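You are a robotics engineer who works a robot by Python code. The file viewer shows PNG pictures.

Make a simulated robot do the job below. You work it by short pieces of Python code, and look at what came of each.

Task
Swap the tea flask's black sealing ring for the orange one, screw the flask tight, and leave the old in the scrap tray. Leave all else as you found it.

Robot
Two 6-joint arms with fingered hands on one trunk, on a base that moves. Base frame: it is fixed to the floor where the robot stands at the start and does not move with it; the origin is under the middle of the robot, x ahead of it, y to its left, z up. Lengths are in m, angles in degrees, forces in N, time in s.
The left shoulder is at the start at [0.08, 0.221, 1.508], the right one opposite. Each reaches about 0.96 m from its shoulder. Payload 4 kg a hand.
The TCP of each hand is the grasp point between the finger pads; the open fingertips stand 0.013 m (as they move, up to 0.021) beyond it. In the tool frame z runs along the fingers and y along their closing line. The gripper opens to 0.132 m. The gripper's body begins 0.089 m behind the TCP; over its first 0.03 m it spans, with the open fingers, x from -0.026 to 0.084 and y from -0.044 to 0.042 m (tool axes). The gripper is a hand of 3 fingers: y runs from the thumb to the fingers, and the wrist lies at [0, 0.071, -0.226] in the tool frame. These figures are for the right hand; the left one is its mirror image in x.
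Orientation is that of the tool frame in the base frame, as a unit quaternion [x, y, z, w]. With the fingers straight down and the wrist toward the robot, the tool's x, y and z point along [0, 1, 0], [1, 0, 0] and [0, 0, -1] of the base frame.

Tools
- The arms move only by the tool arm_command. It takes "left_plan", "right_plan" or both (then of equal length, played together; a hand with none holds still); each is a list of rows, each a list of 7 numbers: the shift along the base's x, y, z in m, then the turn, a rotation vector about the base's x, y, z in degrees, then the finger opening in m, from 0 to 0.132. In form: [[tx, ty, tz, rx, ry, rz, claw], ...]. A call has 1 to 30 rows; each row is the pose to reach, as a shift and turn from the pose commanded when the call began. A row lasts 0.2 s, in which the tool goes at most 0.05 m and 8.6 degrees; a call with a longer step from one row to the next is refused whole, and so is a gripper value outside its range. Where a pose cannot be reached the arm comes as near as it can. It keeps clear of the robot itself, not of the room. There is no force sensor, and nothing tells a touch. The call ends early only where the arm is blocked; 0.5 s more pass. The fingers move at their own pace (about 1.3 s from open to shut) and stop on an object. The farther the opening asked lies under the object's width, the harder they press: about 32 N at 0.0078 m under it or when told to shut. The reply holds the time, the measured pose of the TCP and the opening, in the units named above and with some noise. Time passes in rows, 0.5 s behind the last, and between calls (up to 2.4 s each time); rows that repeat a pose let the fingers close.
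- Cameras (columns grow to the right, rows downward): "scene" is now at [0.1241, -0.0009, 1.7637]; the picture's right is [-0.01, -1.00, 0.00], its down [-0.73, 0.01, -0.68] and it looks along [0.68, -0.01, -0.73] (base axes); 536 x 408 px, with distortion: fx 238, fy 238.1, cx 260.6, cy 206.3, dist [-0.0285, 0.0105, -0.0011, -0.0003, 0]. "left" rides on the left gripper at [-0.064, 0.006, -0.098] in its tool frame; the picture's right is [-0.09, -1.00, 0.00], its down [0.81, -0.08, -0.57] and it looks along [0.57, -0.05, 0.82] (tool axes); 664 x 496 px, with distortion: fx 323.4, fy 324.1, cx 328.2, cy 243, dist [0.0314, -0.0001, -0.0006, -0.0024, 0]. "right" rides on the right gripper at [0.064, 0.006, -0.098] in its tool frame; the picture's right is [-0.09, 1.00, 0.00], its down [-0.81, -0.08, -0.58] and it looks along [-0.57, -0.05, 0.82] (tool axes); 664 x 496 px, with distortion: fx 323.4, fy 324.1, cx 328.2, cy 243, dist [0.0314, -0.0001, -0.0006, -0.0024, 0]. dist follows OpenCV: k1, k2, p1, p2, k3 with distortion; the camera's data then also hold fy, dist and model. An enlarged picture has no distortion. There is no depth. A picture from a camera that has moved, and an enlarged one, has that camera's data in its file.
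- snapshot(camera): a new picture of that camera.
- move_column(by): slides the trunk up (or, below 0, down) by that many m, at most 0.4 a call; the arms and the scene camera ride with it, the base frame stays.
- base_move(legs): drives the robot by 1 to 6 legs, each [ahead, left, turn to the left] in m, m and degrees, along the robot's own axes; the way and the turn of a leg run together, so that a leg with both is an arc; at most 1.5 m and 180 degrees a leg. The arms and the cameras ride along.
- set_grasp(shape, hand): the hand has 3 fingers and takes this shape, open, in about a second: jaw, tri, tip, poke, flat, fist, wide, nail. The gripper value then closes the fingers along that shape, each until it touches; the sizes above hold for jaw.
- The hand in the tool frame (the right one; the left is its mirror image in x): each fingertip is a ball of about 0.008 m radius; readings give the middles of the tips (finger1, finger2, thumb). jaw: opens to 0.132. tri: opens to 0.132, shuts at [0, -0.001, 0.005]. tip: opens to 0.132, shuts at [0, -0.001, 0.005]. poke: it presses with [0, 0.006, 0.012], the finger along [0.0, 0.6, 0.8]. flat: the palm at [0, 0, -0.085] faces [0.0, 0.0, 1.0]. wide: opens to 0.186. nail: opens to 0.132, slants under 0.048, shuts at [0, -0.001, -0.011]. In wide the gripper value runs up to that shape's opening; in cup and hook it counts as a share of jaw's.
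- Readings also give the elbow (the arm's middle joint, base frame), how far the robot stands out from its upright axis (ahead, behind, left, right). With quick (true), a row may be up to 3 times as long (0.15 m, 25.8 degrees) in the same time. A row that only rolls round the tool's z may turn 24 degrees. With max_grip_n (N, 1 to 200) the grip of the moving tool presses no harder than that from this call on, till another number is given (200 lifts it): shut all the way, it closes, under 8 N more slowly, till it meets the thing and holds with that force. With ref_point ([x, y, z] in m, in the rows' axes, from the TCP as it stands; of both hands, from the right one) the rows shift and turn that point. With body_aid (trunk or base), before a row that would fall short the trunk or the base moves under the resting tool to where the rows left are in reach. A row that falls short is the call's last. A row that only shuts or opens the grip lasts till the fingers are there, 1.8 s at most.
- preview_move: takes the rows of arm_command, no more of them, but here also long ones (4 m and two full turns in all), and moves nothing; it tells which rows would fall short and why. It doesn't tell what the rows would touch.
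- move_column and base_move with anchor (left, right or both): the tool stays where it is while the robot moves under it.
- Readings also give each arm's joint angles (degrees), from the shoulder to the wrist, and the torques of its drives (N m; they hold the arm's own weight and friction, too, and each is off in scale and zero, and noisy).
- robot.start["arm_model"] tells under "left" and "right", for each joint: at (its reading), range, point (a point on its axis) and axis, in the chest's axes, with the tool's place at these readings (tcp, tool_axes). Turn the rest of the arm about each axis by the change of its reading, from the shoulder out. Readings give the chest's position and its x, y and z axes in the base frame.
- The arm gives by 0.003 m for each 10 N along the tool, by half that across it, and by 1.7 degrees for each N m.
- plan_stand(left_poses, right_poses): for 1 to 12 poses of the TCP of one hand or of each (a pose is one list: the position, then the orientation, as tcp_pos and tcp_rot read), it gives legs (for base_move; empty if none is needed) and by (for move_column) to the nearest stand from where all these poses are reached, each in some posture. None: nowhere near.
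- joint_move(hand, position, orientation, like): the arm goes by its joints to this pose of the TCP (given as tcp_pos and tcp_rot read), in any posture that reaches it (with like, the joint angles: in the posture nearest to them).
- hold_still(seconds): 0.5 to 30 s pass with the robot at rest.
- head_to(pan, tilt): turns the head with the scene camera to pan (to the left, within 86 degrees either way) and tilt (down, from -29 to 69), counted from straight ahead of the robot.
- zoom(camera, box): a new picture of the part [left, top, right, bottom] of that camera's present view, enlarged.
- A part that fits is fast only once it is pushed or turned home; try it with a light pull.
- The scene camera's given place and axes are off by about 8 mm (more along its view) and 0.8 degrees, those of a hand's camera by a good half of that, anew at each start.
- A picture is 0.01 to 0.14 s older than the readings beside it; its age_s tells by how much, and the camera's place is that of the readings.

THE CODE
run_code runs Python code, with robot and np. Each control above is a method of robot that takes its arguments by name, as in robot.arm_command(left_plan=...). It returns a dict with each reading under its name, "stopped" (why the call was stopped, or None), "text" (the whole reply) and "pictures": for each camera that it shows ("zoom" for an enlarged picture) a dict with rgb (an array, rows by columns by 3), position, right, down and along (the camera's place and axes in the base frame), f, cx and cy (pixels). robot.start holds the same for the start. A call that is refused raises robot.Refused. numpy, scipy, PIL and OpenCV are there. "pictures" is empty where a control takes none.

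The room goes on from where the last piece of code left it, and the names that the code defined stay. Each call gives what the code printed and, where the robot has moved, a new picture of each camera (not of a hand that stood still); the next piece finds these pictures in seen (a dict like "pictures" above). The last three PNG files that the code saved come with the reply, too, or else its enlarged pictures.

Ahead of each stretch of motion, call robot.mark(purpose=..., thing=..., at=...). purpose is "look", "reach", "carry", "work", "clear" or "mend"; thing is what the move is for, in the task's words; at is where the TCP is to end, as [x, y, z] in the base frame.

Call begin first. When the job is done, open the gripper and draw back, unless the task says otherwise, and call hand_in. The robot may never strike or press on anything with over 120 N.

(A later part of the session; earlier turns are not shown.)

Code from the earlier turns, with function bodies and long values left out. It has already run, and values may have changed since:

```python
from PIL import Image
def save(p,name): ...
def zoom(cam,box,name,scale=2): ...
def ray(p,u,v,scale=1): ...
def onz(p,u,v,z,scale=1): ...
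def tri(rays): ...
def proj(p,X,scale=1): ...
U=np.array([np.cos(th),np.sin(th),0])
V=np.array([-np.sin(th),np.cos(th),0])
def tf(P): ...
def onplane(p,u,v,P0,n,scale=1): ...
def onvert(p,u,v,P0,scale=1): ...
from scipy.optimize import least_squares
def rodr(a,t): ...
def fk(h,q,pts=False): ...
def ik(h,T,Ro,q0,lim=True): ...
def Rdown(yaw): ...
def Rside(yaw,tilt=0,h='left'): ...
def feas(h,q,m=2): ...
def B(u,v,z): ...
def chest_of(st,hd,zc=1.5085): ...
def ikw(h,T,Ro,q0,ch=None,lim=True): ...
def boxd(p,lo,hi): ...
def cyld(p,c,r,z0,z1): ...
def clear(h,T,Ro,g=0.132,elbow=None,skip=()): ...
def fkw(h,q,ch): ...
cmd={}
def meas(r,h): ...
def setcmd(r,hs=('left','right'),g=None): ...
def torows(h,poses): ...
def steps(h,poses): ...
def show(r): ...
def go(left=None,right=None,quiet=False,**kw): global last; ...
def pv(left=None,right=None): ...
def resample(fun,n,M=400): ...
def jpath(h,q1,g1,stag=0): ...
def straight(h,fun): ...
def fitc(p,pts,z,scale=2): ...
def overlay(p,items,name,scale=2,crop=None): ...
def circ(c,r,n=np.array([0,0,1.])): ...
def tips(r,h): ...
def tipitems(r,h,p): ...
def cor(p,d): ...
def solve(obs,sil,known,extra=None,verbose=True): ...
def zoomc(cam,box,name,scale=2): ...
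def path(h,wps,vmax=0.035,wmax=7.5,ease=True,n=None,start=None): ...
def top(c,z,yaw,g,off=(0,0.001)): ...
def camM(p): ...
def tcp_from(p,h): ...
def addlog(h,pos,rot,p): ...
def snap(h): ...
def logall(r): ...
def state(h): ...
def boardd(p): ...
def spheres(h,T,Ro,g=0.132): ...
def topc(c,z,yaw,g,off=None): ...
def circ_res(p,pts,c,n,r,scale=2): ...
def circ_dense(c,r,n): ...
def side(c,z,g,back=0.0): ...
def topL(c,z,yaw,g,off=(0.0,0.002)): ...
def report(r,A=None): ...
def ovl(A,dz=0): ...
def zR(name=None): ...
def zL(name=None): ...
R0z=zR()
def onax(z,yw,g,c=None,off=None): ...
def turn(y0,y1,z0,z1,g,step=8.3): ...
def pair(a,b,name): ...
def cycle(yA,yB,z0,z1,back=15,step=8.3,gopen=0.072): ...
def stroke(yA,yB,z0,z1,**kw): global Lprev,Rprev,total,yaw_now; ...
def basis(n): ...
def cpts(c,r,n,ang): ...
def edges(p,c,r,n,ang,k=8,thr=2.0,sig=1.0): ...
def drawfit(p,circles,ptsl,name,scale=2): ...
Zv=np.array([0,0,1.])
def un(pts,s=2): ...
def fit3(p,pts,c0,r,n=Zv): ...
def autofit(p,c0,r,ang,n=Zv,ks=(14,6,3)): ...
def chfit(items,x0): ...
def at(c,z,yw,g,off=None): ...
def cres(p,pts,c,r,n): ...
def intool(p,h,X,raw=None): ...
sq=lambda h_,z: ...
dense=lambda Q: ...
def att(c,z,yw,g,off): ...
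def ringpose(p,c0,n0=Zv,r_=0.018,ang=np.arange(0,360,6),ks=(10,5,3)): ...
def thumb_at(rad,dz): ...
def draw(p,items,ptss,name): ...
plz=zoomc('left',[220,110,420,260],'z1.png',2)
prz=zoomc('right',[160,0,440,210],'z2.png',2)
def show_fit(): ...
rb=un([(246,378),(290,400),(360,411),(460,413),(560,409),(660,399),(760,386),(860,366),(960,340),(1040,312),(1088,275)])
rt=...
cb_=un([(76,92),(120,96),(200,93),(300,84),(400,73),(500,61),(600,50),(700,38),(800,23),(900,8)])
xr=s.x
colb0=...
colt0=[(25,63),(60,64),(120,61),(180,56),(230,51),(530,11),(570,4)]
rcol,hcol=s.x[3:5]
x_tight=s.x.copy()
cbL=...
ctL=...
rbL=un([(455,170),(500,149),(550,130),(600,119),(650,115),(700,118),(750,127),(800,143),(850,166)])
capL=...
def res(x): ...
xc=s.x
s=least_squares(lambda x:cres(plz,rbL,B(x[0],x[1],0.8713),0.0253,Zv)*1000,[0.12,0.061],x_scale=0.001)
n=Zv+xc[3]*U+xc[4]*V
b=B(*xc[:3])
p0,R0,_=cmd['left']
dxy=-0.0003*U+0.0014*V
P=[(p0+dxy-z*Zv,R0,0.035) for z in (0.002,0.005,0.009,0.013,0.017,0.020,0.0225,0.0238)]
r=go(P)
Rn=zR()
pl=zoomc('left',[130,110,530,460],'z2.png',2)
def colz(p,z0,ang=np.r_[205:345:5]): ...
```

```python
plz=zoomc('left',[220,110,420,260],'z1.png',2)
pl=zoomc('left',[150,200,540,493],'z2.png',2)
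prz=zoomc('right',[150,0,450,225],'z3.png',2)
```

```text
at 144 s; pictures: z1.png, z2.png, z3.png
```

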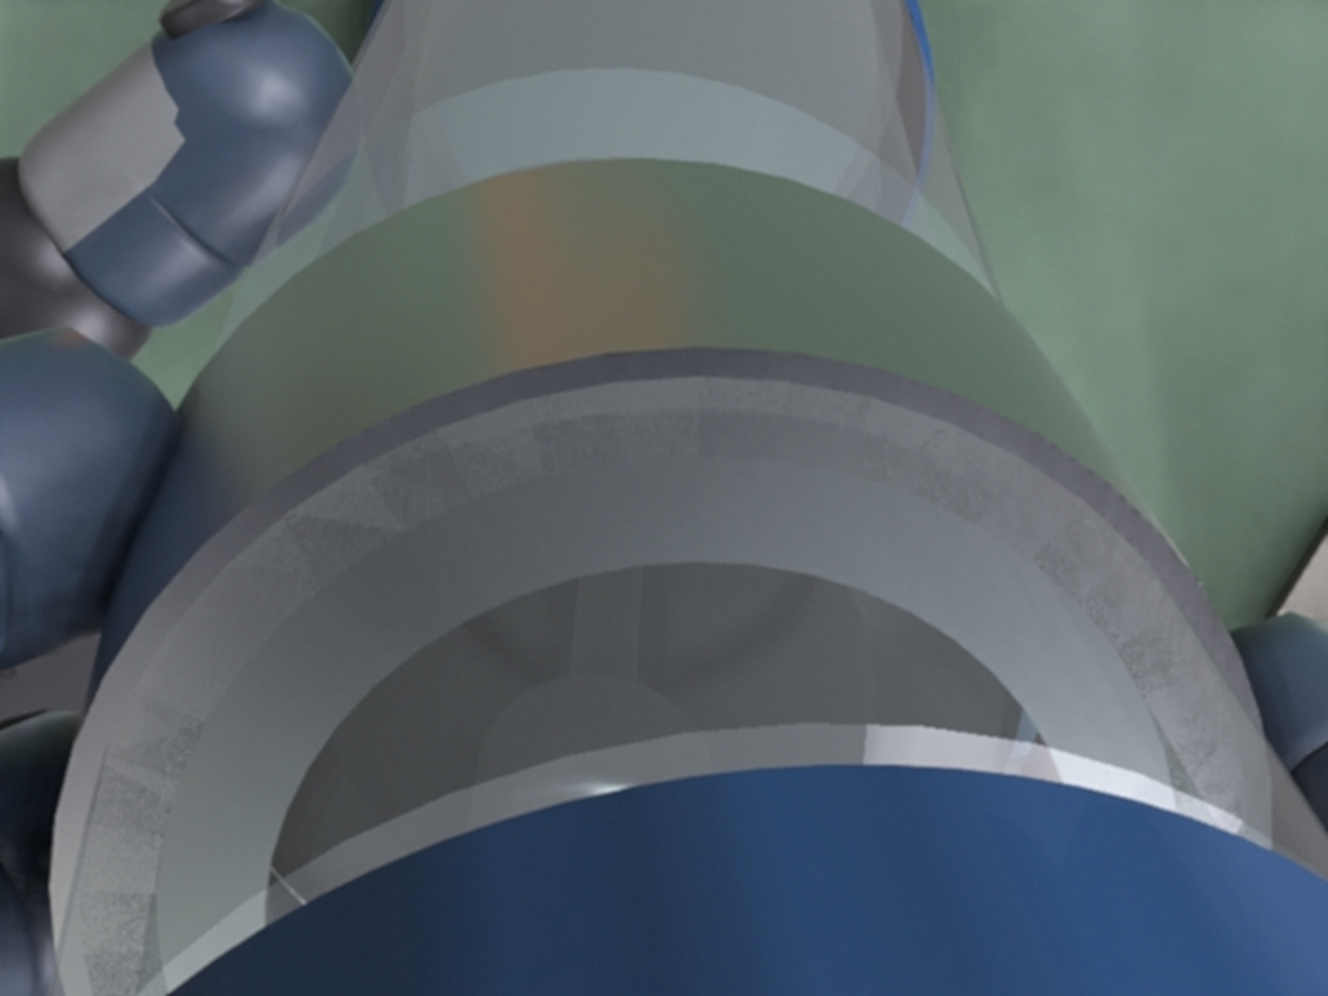

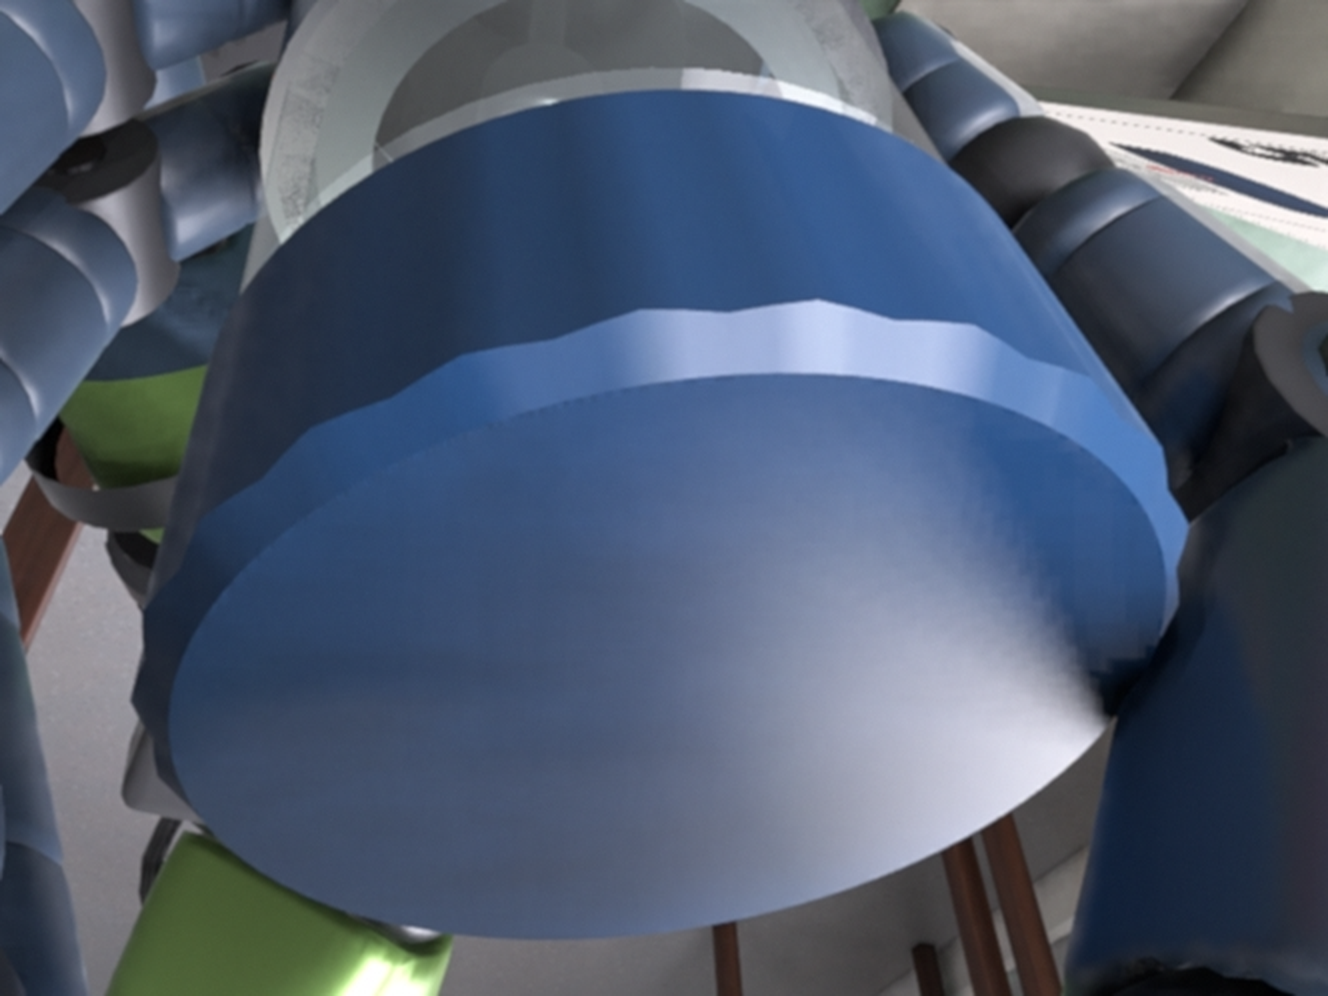

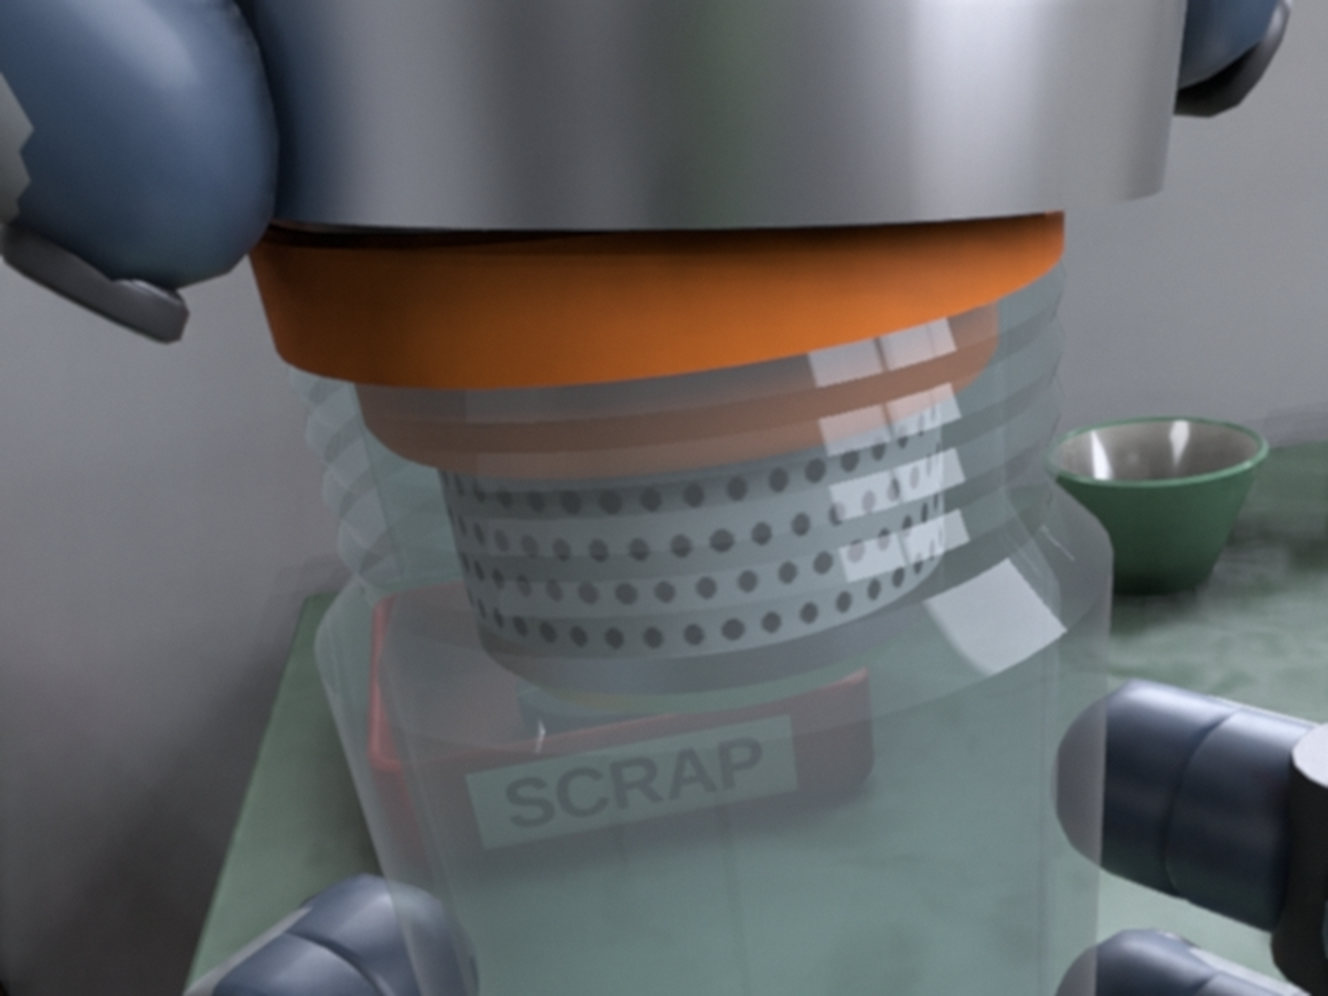

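```python
cbL=un([(195,385),(250,315),(320,254),(400,207),(480,178),(560,162),(640,158),(720,164),(800,182),(880,212),(950,256),(1010,310),(1060,385)])
ctL=un([(50,880),(60,780),(95,690),(150,605),(220,527),(300,466),(390,417),(490,377),(600,355),(700,347),(800,354),(900,376),(1000,413),(1090,468),(1170,545),(1230,635),(1262,730)])
capL=un([(170,735),(185,665),(240,595),(320,520),(420,458),(540,410),(660,382),(780,373),(900,382),(1010,410),(1100,462),(1150,525),(1167,595),(1150,665),(1100,730),(1010,803),(900,865),(780,910),(660,932),(540,939),(420,929),(310,895),(220,835)])
cbR=un([(280,219),(340,226),(440,230),(560,231),(680,230),(800,227),(920,221),(1040,211),(1120,201),(1160,192)])
def chf(cbL,ctL,capL,cbR,x0):
    def res(x):
        b=B(*x[:3]);n=Zv+x[3]*U+x[4]*V;n/=np.linalg.norm(n);dL=x[5]*U+x[6]*V+x[7]*Zv;k=x[8]
        return np.r_[cres(plz,cbL,b+dL,rcol,n),cres(plz,ctL,b+dL+hcol*n,rcol,n),cres(pl,capL,b+dL+0.0805*n,0.028,n),cres(prz,cbR,b,rcol,n),(x[5]-0.002)*0.2,(x[6]-0.001)*1,(x[7]+0.002)*0.2,k]*1000
    s=least_squares(res,x0,x_scale=0.001,loss='soft_l1',f_scale=0.2);x=s.x
    print('chamber',x.round(4),np.degrees(x[3:5]).round(2),np.sqrt((s.fun**2).mean()));return x
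xc=chf(cbL,ctL,capL,cbR,[0.121,0.061,0.878,0.1,0,0.002,0.001,-0.002,0])
b=B(*xc[:3]);n=Zv+xc[3]*U+xc[4]*V;n/=np.linalg.norm(n);dL=xc[5]*U+xc[6]*V+xc[7]*Zv
print('tool',intool(plz,'left',b+dL))
rb=un([(280,355),(320,374),(400,386),(500,388),(600,382),(700,370),(800,354),(900,331),(990,301),(1060,262)])
s=least_squares(lambda x:cres(prz,rb,B(x[0],x[1],x[2]),0.0253,Zv)*1000,[0.119,0.0608,0.8713],x_scale=0.001);print('ring R',s.x.round(4),np.sqrt((s.fun**2).mean()))
draw(prz,[(circ(b,rcol,n),(255,0,0)),(circ(B(*s.x)+0.0075*Zv,0.0253),(0,0,255)),(circ(b,0.026,n),(255,255,0))],[cbR,rb],'z3.png')
```

```text
chamber [ 0.1196  0.0601  0.8768  0.1125  0.0436  0.0021  0.001  -0.0038  0.    ] [6.45 2.5 ] 0.14966363463361113
tool [0.0018 0.0025 0.0146]
ring R [0.1193 0.0608 0.8712] 0.06482106599890022
at 144 s; pictures: z3.png
```

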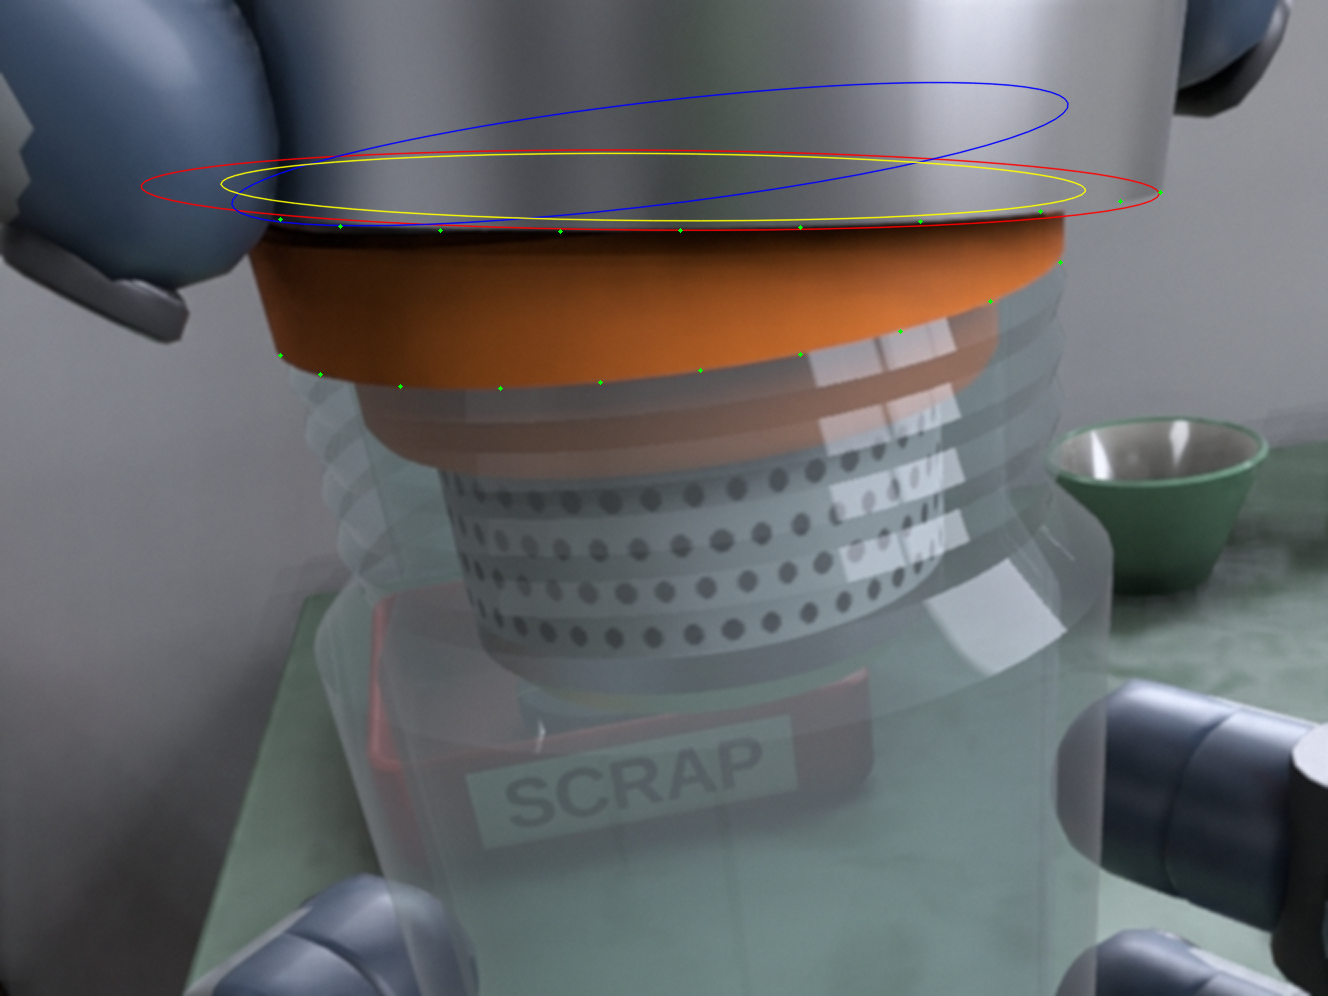

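```python
p0,R0,_=cmd['left']
robot.mark(purpose='mend',thing='upper chamber caught on the sealing ring',at=[float(x) for x in p0+0.0095*Zv])
P=[(p0+z*Zv,R0,0.035) for z in (0.005,0.0095)]
r=go(P);logall(r);report(r)
plz=zoomc('left',[220,110,420,260],'z1.png',2)
pl=zoomc('left',[150,200,540,493],'z2.png',2)
prz=zoomc('right',[150,0,450,225],'z3.png',2)
```

```text
left uvz [0.1246 0.0652 0.8886] err mm [3.3 0.7 1.4] deg [0.09 0.07 0.07] w 0.0529 q [-23.  -9.   0. 103.   9. -55. 166.] tq [-0.24  4.45 -2.23  8.21  0.22  0.2   0.12]
right uvz [0.1192 0.0577 0.8194] err mm [ 0.2 -0.1 -1.9] deg [0.08 0.03 0.01] w 0.0512 q [-28.   1.   0.  35. 130. -62. -61.] tq [-0.57  6.23 -1.56  6.06  0.33 -0.99 -0.13]
t 144.5 chest [0.3123, -0.2585, 1.5079] stopped None
left state [0.1243 0.0647 0.8884] [2.8 0.4 1.2] [0.19 0.12 0.07] tips [[-0.0117, 0.0348, 0.0053], [0.012, 0.0351, 0.0047], [0.0002, -0.0336, 0.0046]]
right state [0.1193 0.0585 0.8185] [ 0.8  0.5 -2.8] [ 0.11 -0.03 -0.12] tips [[0.0124, 0.0346, 0.005], [-0.0122, 0.0344, 0.004], [-0.0001, -0.0334, 0.0031]]
at 145 s; pictures: scene, z1.png, z2.png, z3.png
```

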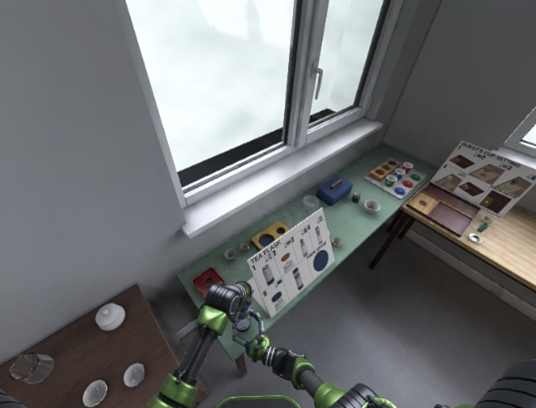

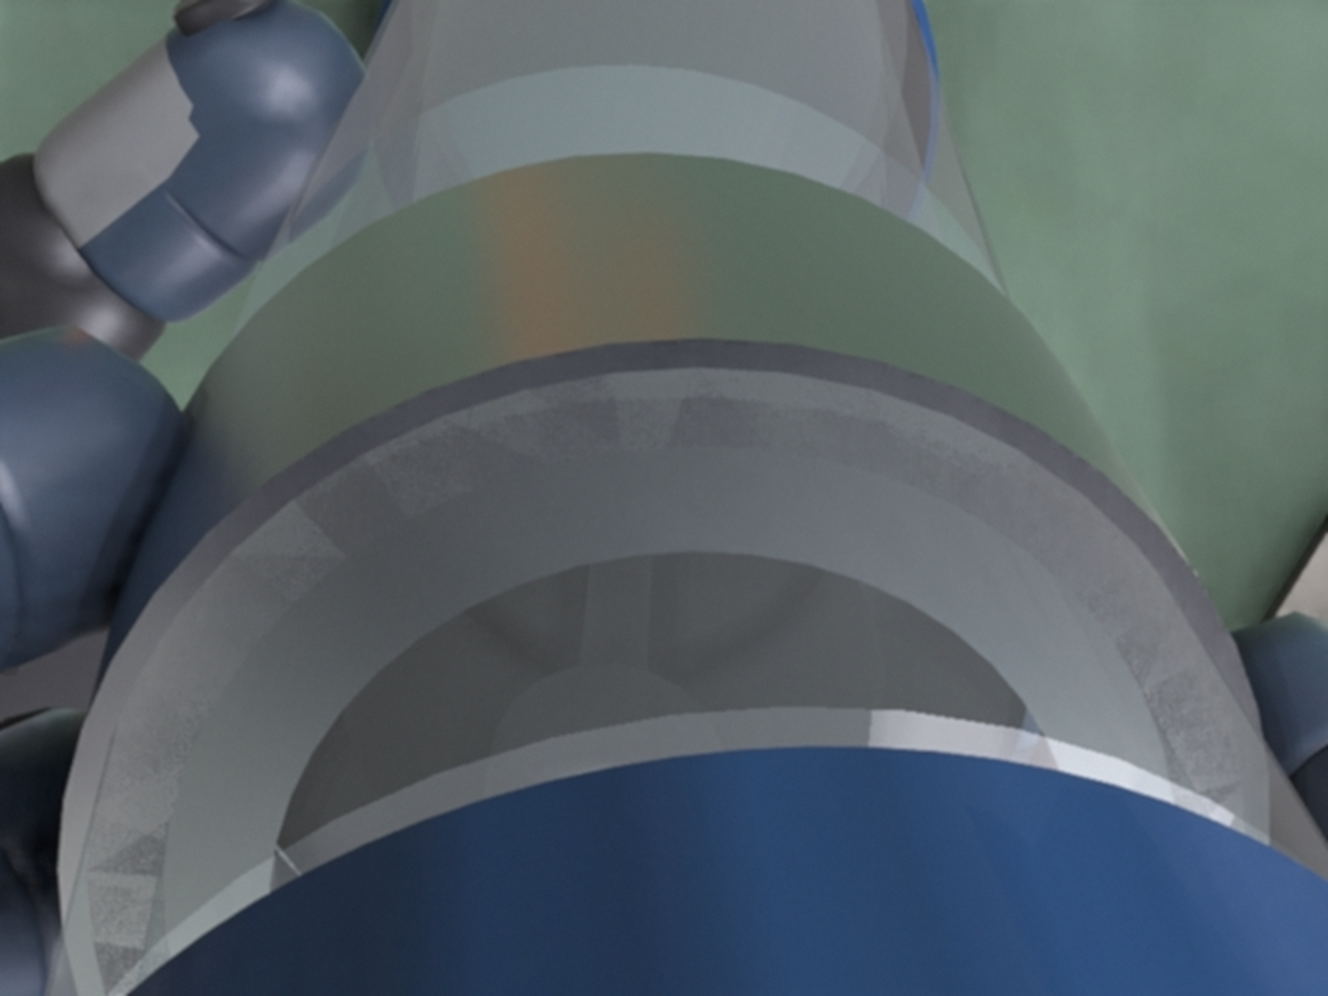

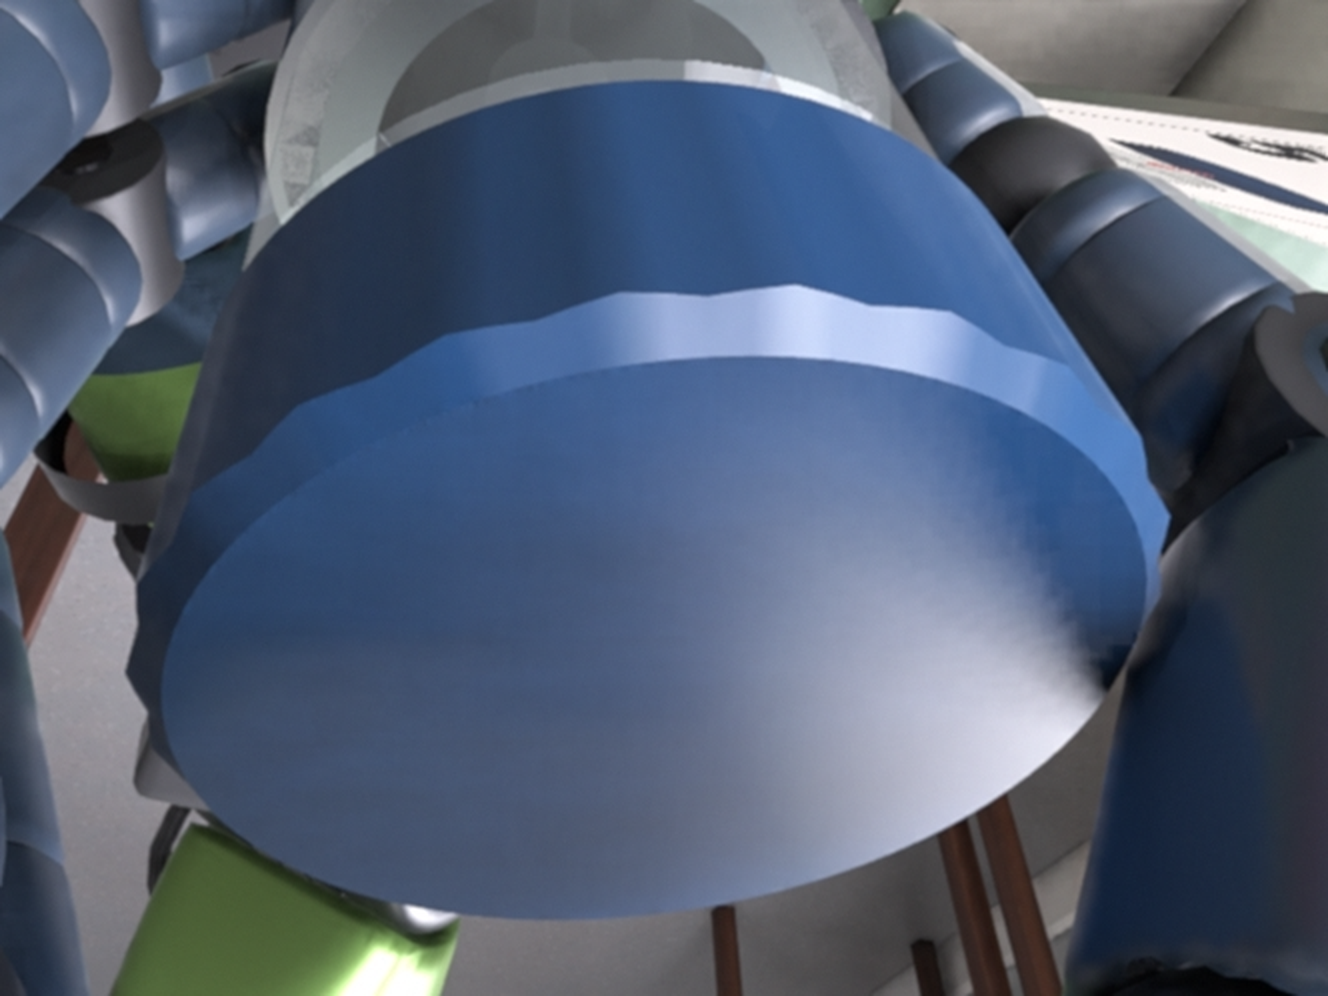

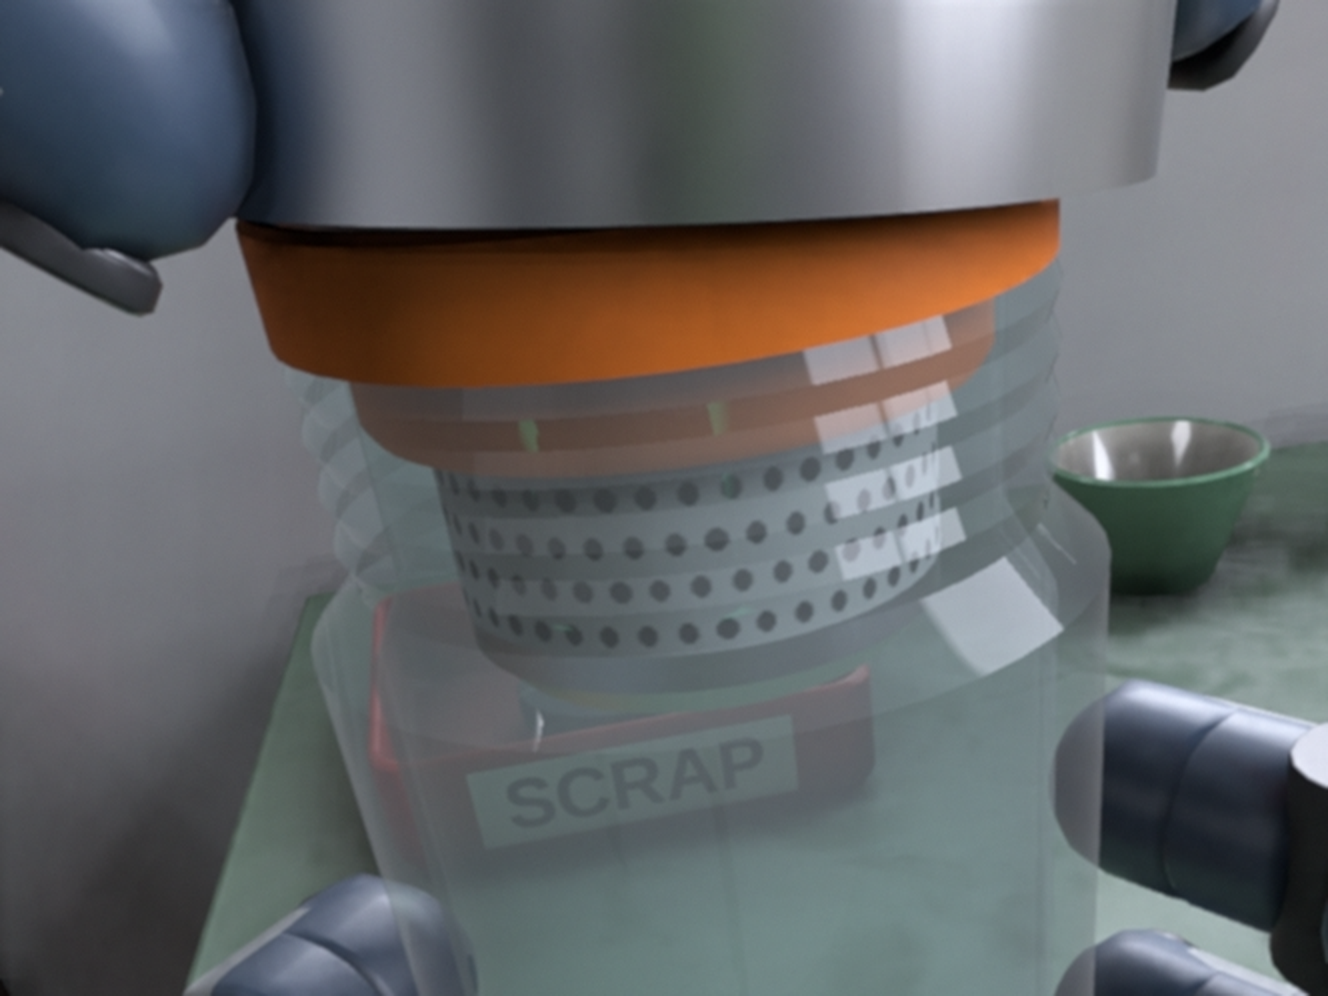

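```python
T,Ro=state('left');print(tf(T),((T-cmd['left'][0])*1000).round(1))
def chauto(x0,angR=np.r_[232:352:4],show=True,useR=True):
    global plz,pl,prz
    plz=zoomc('left',[200,110,440,290],'z1.png',2)
    pl=zoomc('left',[130,195,530,495],'z2.png',2)
    prz=zoomc('right',[150,0,450,225],'z3.png',2)
    x=np.array(x0,float)
    T,Ro=state('left');yw=np.degrees(np.arctan2(Ro[:,1]@V,Ro[:,1]@U));hc=yw-90
    for k in (14,6,3):
        b=B(*x[:3]);n=Zv+x[3]*U+x[4]*V;n/=np.linalg.norm(n);dL=x[5]*U+x[6]*V+x[7]*Zv
        cbL=edges(plz,b+dL,rcol,n,hc+np.r_[-50:51:5],min(k,8));ctL=edges(plz,b+dL+hcol*n,rcol,n,hc+np.r_[-70:71:5],min(k,6))
        capL=edges(pl,b+dL+0.0805*n,0.028,n,hc+np.r_[-50:20:5,125:240:5],k);cbR=edges(prz,b,rcol,n,angR,k)
        def res(x):
            b=B(*x[:3]);n=Zv+x[3]*U+x[4]*V;n/=np.linalg.norm(n);dL=x[5]*U+x[6]*V+x[7]*Zv
            return np.r_[cres(plz,cbL,b+dL,rcol,n),cres(plz,ctL,b+dL+hcol*n,rcol,n),cres(pl,capL,b+dL+0.0805*n,0.028,n),cres(prz,cbR,b,rcol,n),(x[5]-0.002)*0.2,(x[6]-0.001)*1,(x[7]+0.003)*0.2]*1000
        s=least_squares(res,x[:8],x_scale=0.001,loss='soft_l1',f_scale=0.15);x=s.x
    print('chamber',x.round(4),np.degrees(x[3:5]).round(2),np.sqrt((s.fun**2).mean()).round(3))
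    b=B(*x[:3]);n=Zv+x[3]*U+x[4]*V;n/=np.linalg.norm(n);dL=x[5]*U+x[6]*V+x[7]*Zv
    print('tool',intool(plz,'left',b+dL))
    draw(plz,[(circ(b+dL,rcol,n),(255,0,0)),(circ(b+dL+hcol*n,rcol,n),(255,0,0))],[cbL,ctL],'z1.png')
    draw(pl,[(circ(b+dL+0.0805*n,0.028,n),(255,0,0))],[capL],'z2.png')
    draw(prz,[(circ(b,rcol,n),(255,0,0))],[cbR],'z3.png')
    return x
xc=chauto([0.1193,0.0601,0.8772,0.098,0.040,0.0021,0.001,-0.0034])
pts=edges(prz,B(0.119,0.0608,0.8712),0.0253,Zv,np.r_[190:350:5],6)
s=least_squares(lambda x:cres(prz,pts,B(x[0],x[1],x[2]),0.0253,Zv)*1000,[0.119,0.0608,0.8713],x_scale=0.001,loss='soft_l1',f_scale=0.1);print('ring R',s.x.round(4),np.sqrt((s.fun**2).mean()))
```

```text
[0.1243 0.0647 0.8884] [2.8 0.4 1.2]
chamber [ 0.122   0.0617  0.8779  0.0745 -0.0031  0.0008  0.001  -0.0053] [ 4.27 -0.18] 0.122
tool [0.0016 0.002  0.0158]
ring R [0.1188 0.0611 0.8712] 0.09324052469772773
at 145 s; pictures: z1.png, z2.png, z3.png
```

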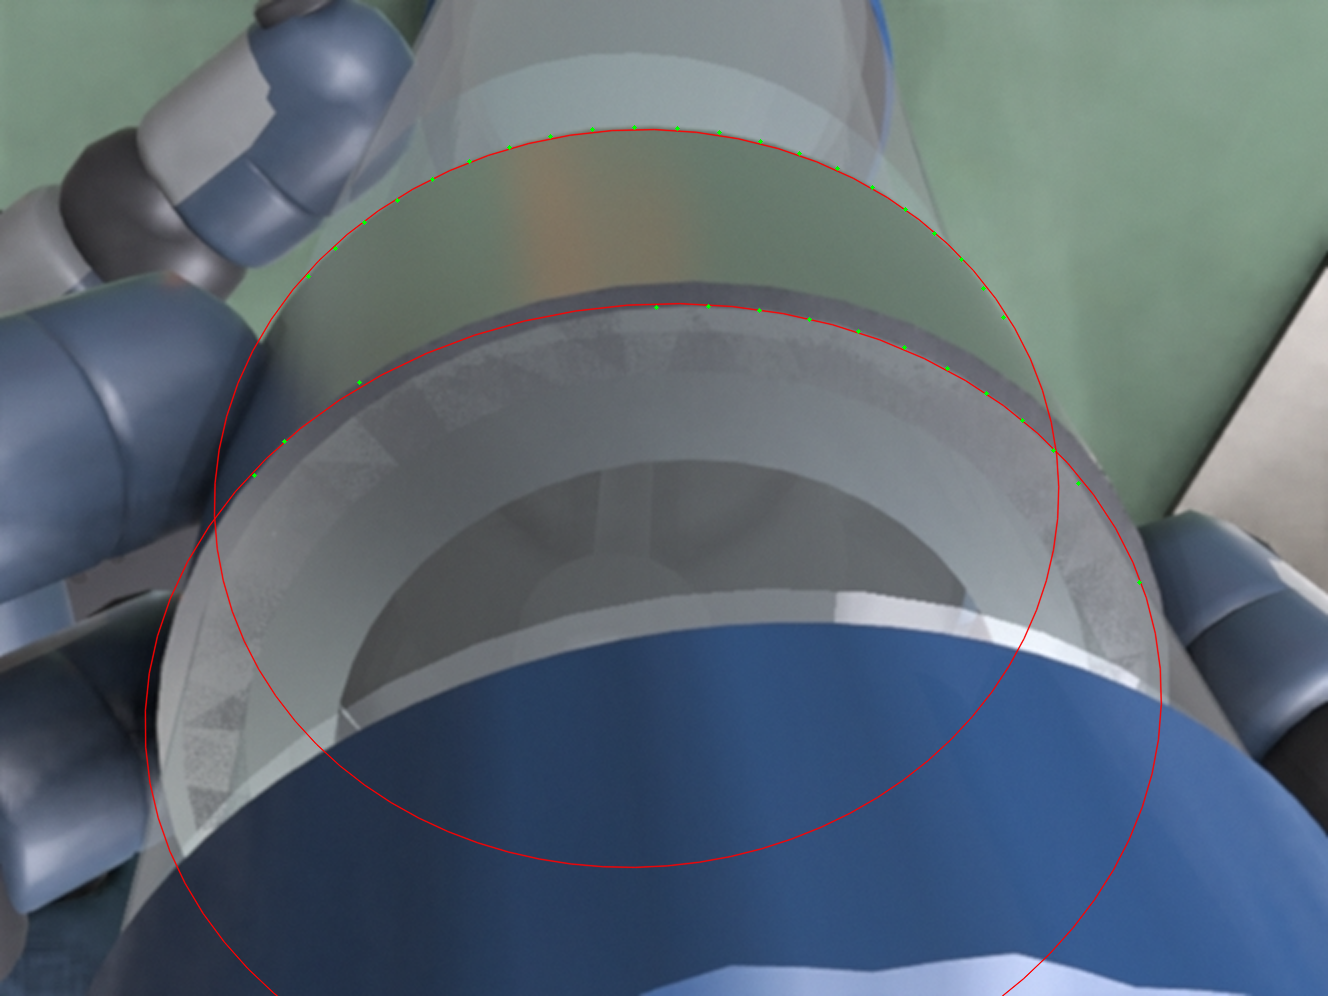

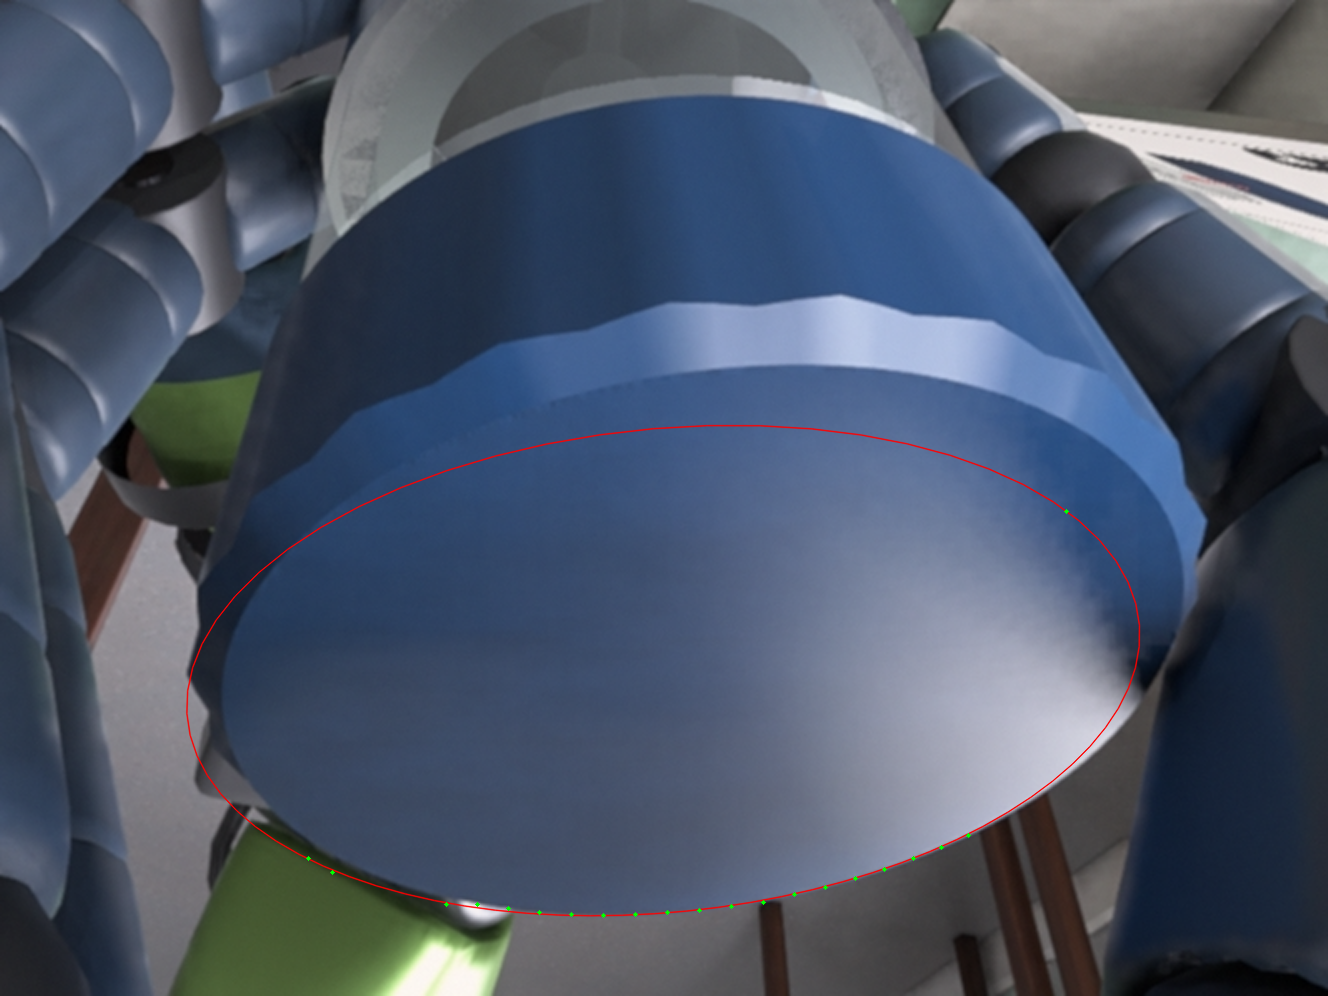

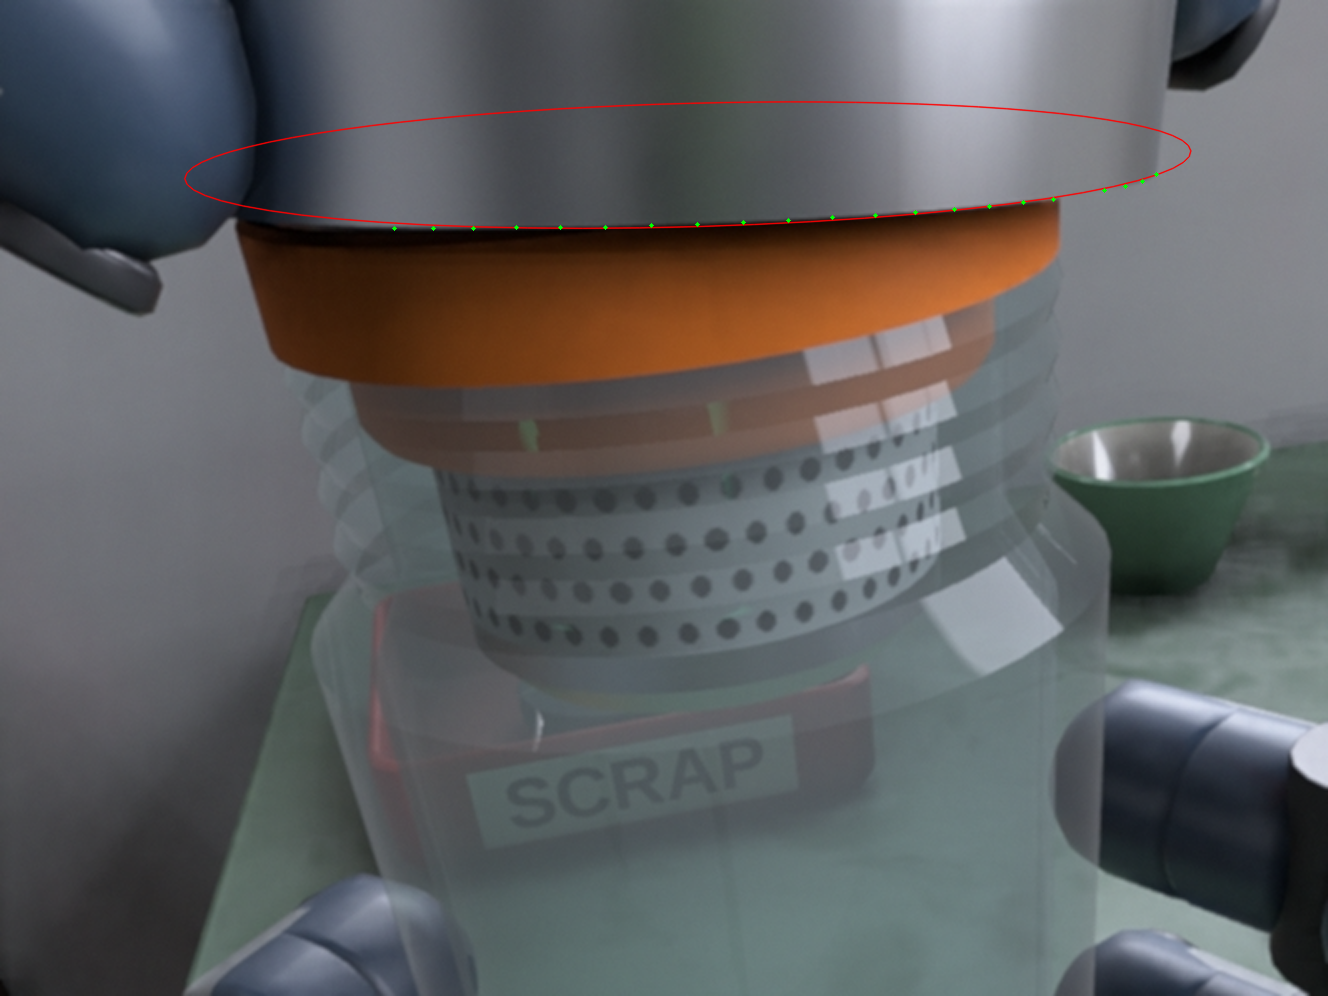

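```python
cbL=un([(308,277),(364,222),(432,179),(510,147),(592,129),(677,129),(760,142),(838,170),(905,210),(961,259),(1003,318)])
ctL=un([(160,715),(168,620),(205,535),(262,462),(340,395),(430,343),(530,305),(610,288),(695,281),(780,286),(870,305),(960,340),(1040,393),(1100,460),(1140,528),(1165,610)])
capL=un([(222,700),(235,635),(285,570),(360,500),(450,445),(560,400),(680,374),(800,364),(910,372),(1020,400),(1110,450),(1165,515),(1184,585),(1168,655),(1120,715),(1040,783),(940,845),(820,888),(700,910),(590,915),(470,902),(360,865),(270,800)])
cbR=un([(245,214),(300,224),(395,228),(516,227),(650,226),(790,220),(915,212),(1023,202),(1105,190),(1150,179)])
silR=un([(1158,165),(1166,85),(1175,5)])
def silres(p,pts,b,n,r_):
    out=[]
    for u,v in pts:
        o,d=ray(p,u,v);m=np.cross(d,n);m/=np.linalg.norm(m);out.append(abs((b-o)@m)-r_)
    return np.array(out)
def chf(cbL,ctL,capL,cbR,silR,x0):
    def res(x):
        b=B(*x[:3]);n=Zv+x[3]*U+x[4]*V;n/=np.linalg.norm(n);dL=x[5]*U+x[6]*V+x[7]*Zv
        return np.r_[cres(plz,cbL,b+dL,rcol,n),cres(plz,ctL,b+dL+hcol*n,rcol,n),cres(pl,capL,b+dL+0.0805*n,0.028,n),cres(prz,cbR,b,rcol,n),silres(prz,silR,b,n,rcol)*2,(x[5]-0.002)*0.2,(x[6]-0.001)*1,(x[7]+0.003)*0.2]*1000
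    s=least_squares(res,x0[:8],x_scale=0.001,loss='soft_l1',f_scale=0.2);x=s.x
    print('chamber',x.round(4),np.degrees(x[3:5]).round(2),np.sqrt((s.fun**2).mean()))
    b=B(*x[:3]);n=Zv+x[3]*U+x[4]*V;n/=np.linalg.norm(n);dL=x[5]*U+x[6]*V+x[7]*Zv
    print('tool',intool(plz,'left',b+dL))
    draw(plz,[(circ(b+dL,rcol,n),(255,0,0)),(circ(b+dL+hcol*n,rcol,n),(255,0,0))],[cbL,ctL],'z1.png')
    draw(pl,[(circ(b+dL+0.0805*n,0.028,n),(255,0,0))],[capL],'z2.png')
    draw(prz,[(circ(b,rcol,n),(255,0,0))],[cbR,silR],'z3.png')
    return x
xc=chf(cbL,ctL,capL,cbR,silR,[0.1193,0.0601,0.8772,0.098,0.040,0.0021,0.001,-0.0034])
# body shoulder in the left picture, for the offset between the two cameras
shL=un([(400,135),(460,97),(520,70),(580,56),(635,52),(700,58),(770,79),(830,110),(880,148)])
for z in (0.846,0.848,0.85):
    s=least_squares(lambda x:cres(plz,shL,B(x[0],x[1],z),0.0288,Zv)*1000,[0.12,0.061],x_scale=0.001);print(z,'shoulder L',s.x.round(4),np.sqrt((s.fun**2).mean()))
```

```text
chamber [ 0.1198  0.0615  0.8769  0.0942  0.0394  0.003   0.001  -0.0044] [5.4  2.26] 0.16210587473593008
tool [0.0018 0.002  0.0159]
0.846 shoulder L [0.1221 0.0616] 0.06750352657439375
0.848 shoulder L [0.122  0.0621] 0.051439984100450184
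0.85 shoulder L [0.1219 0.0625] 0.06014706768721843
at 145 s; pictures: z1.png, z2.png, z3.png
```

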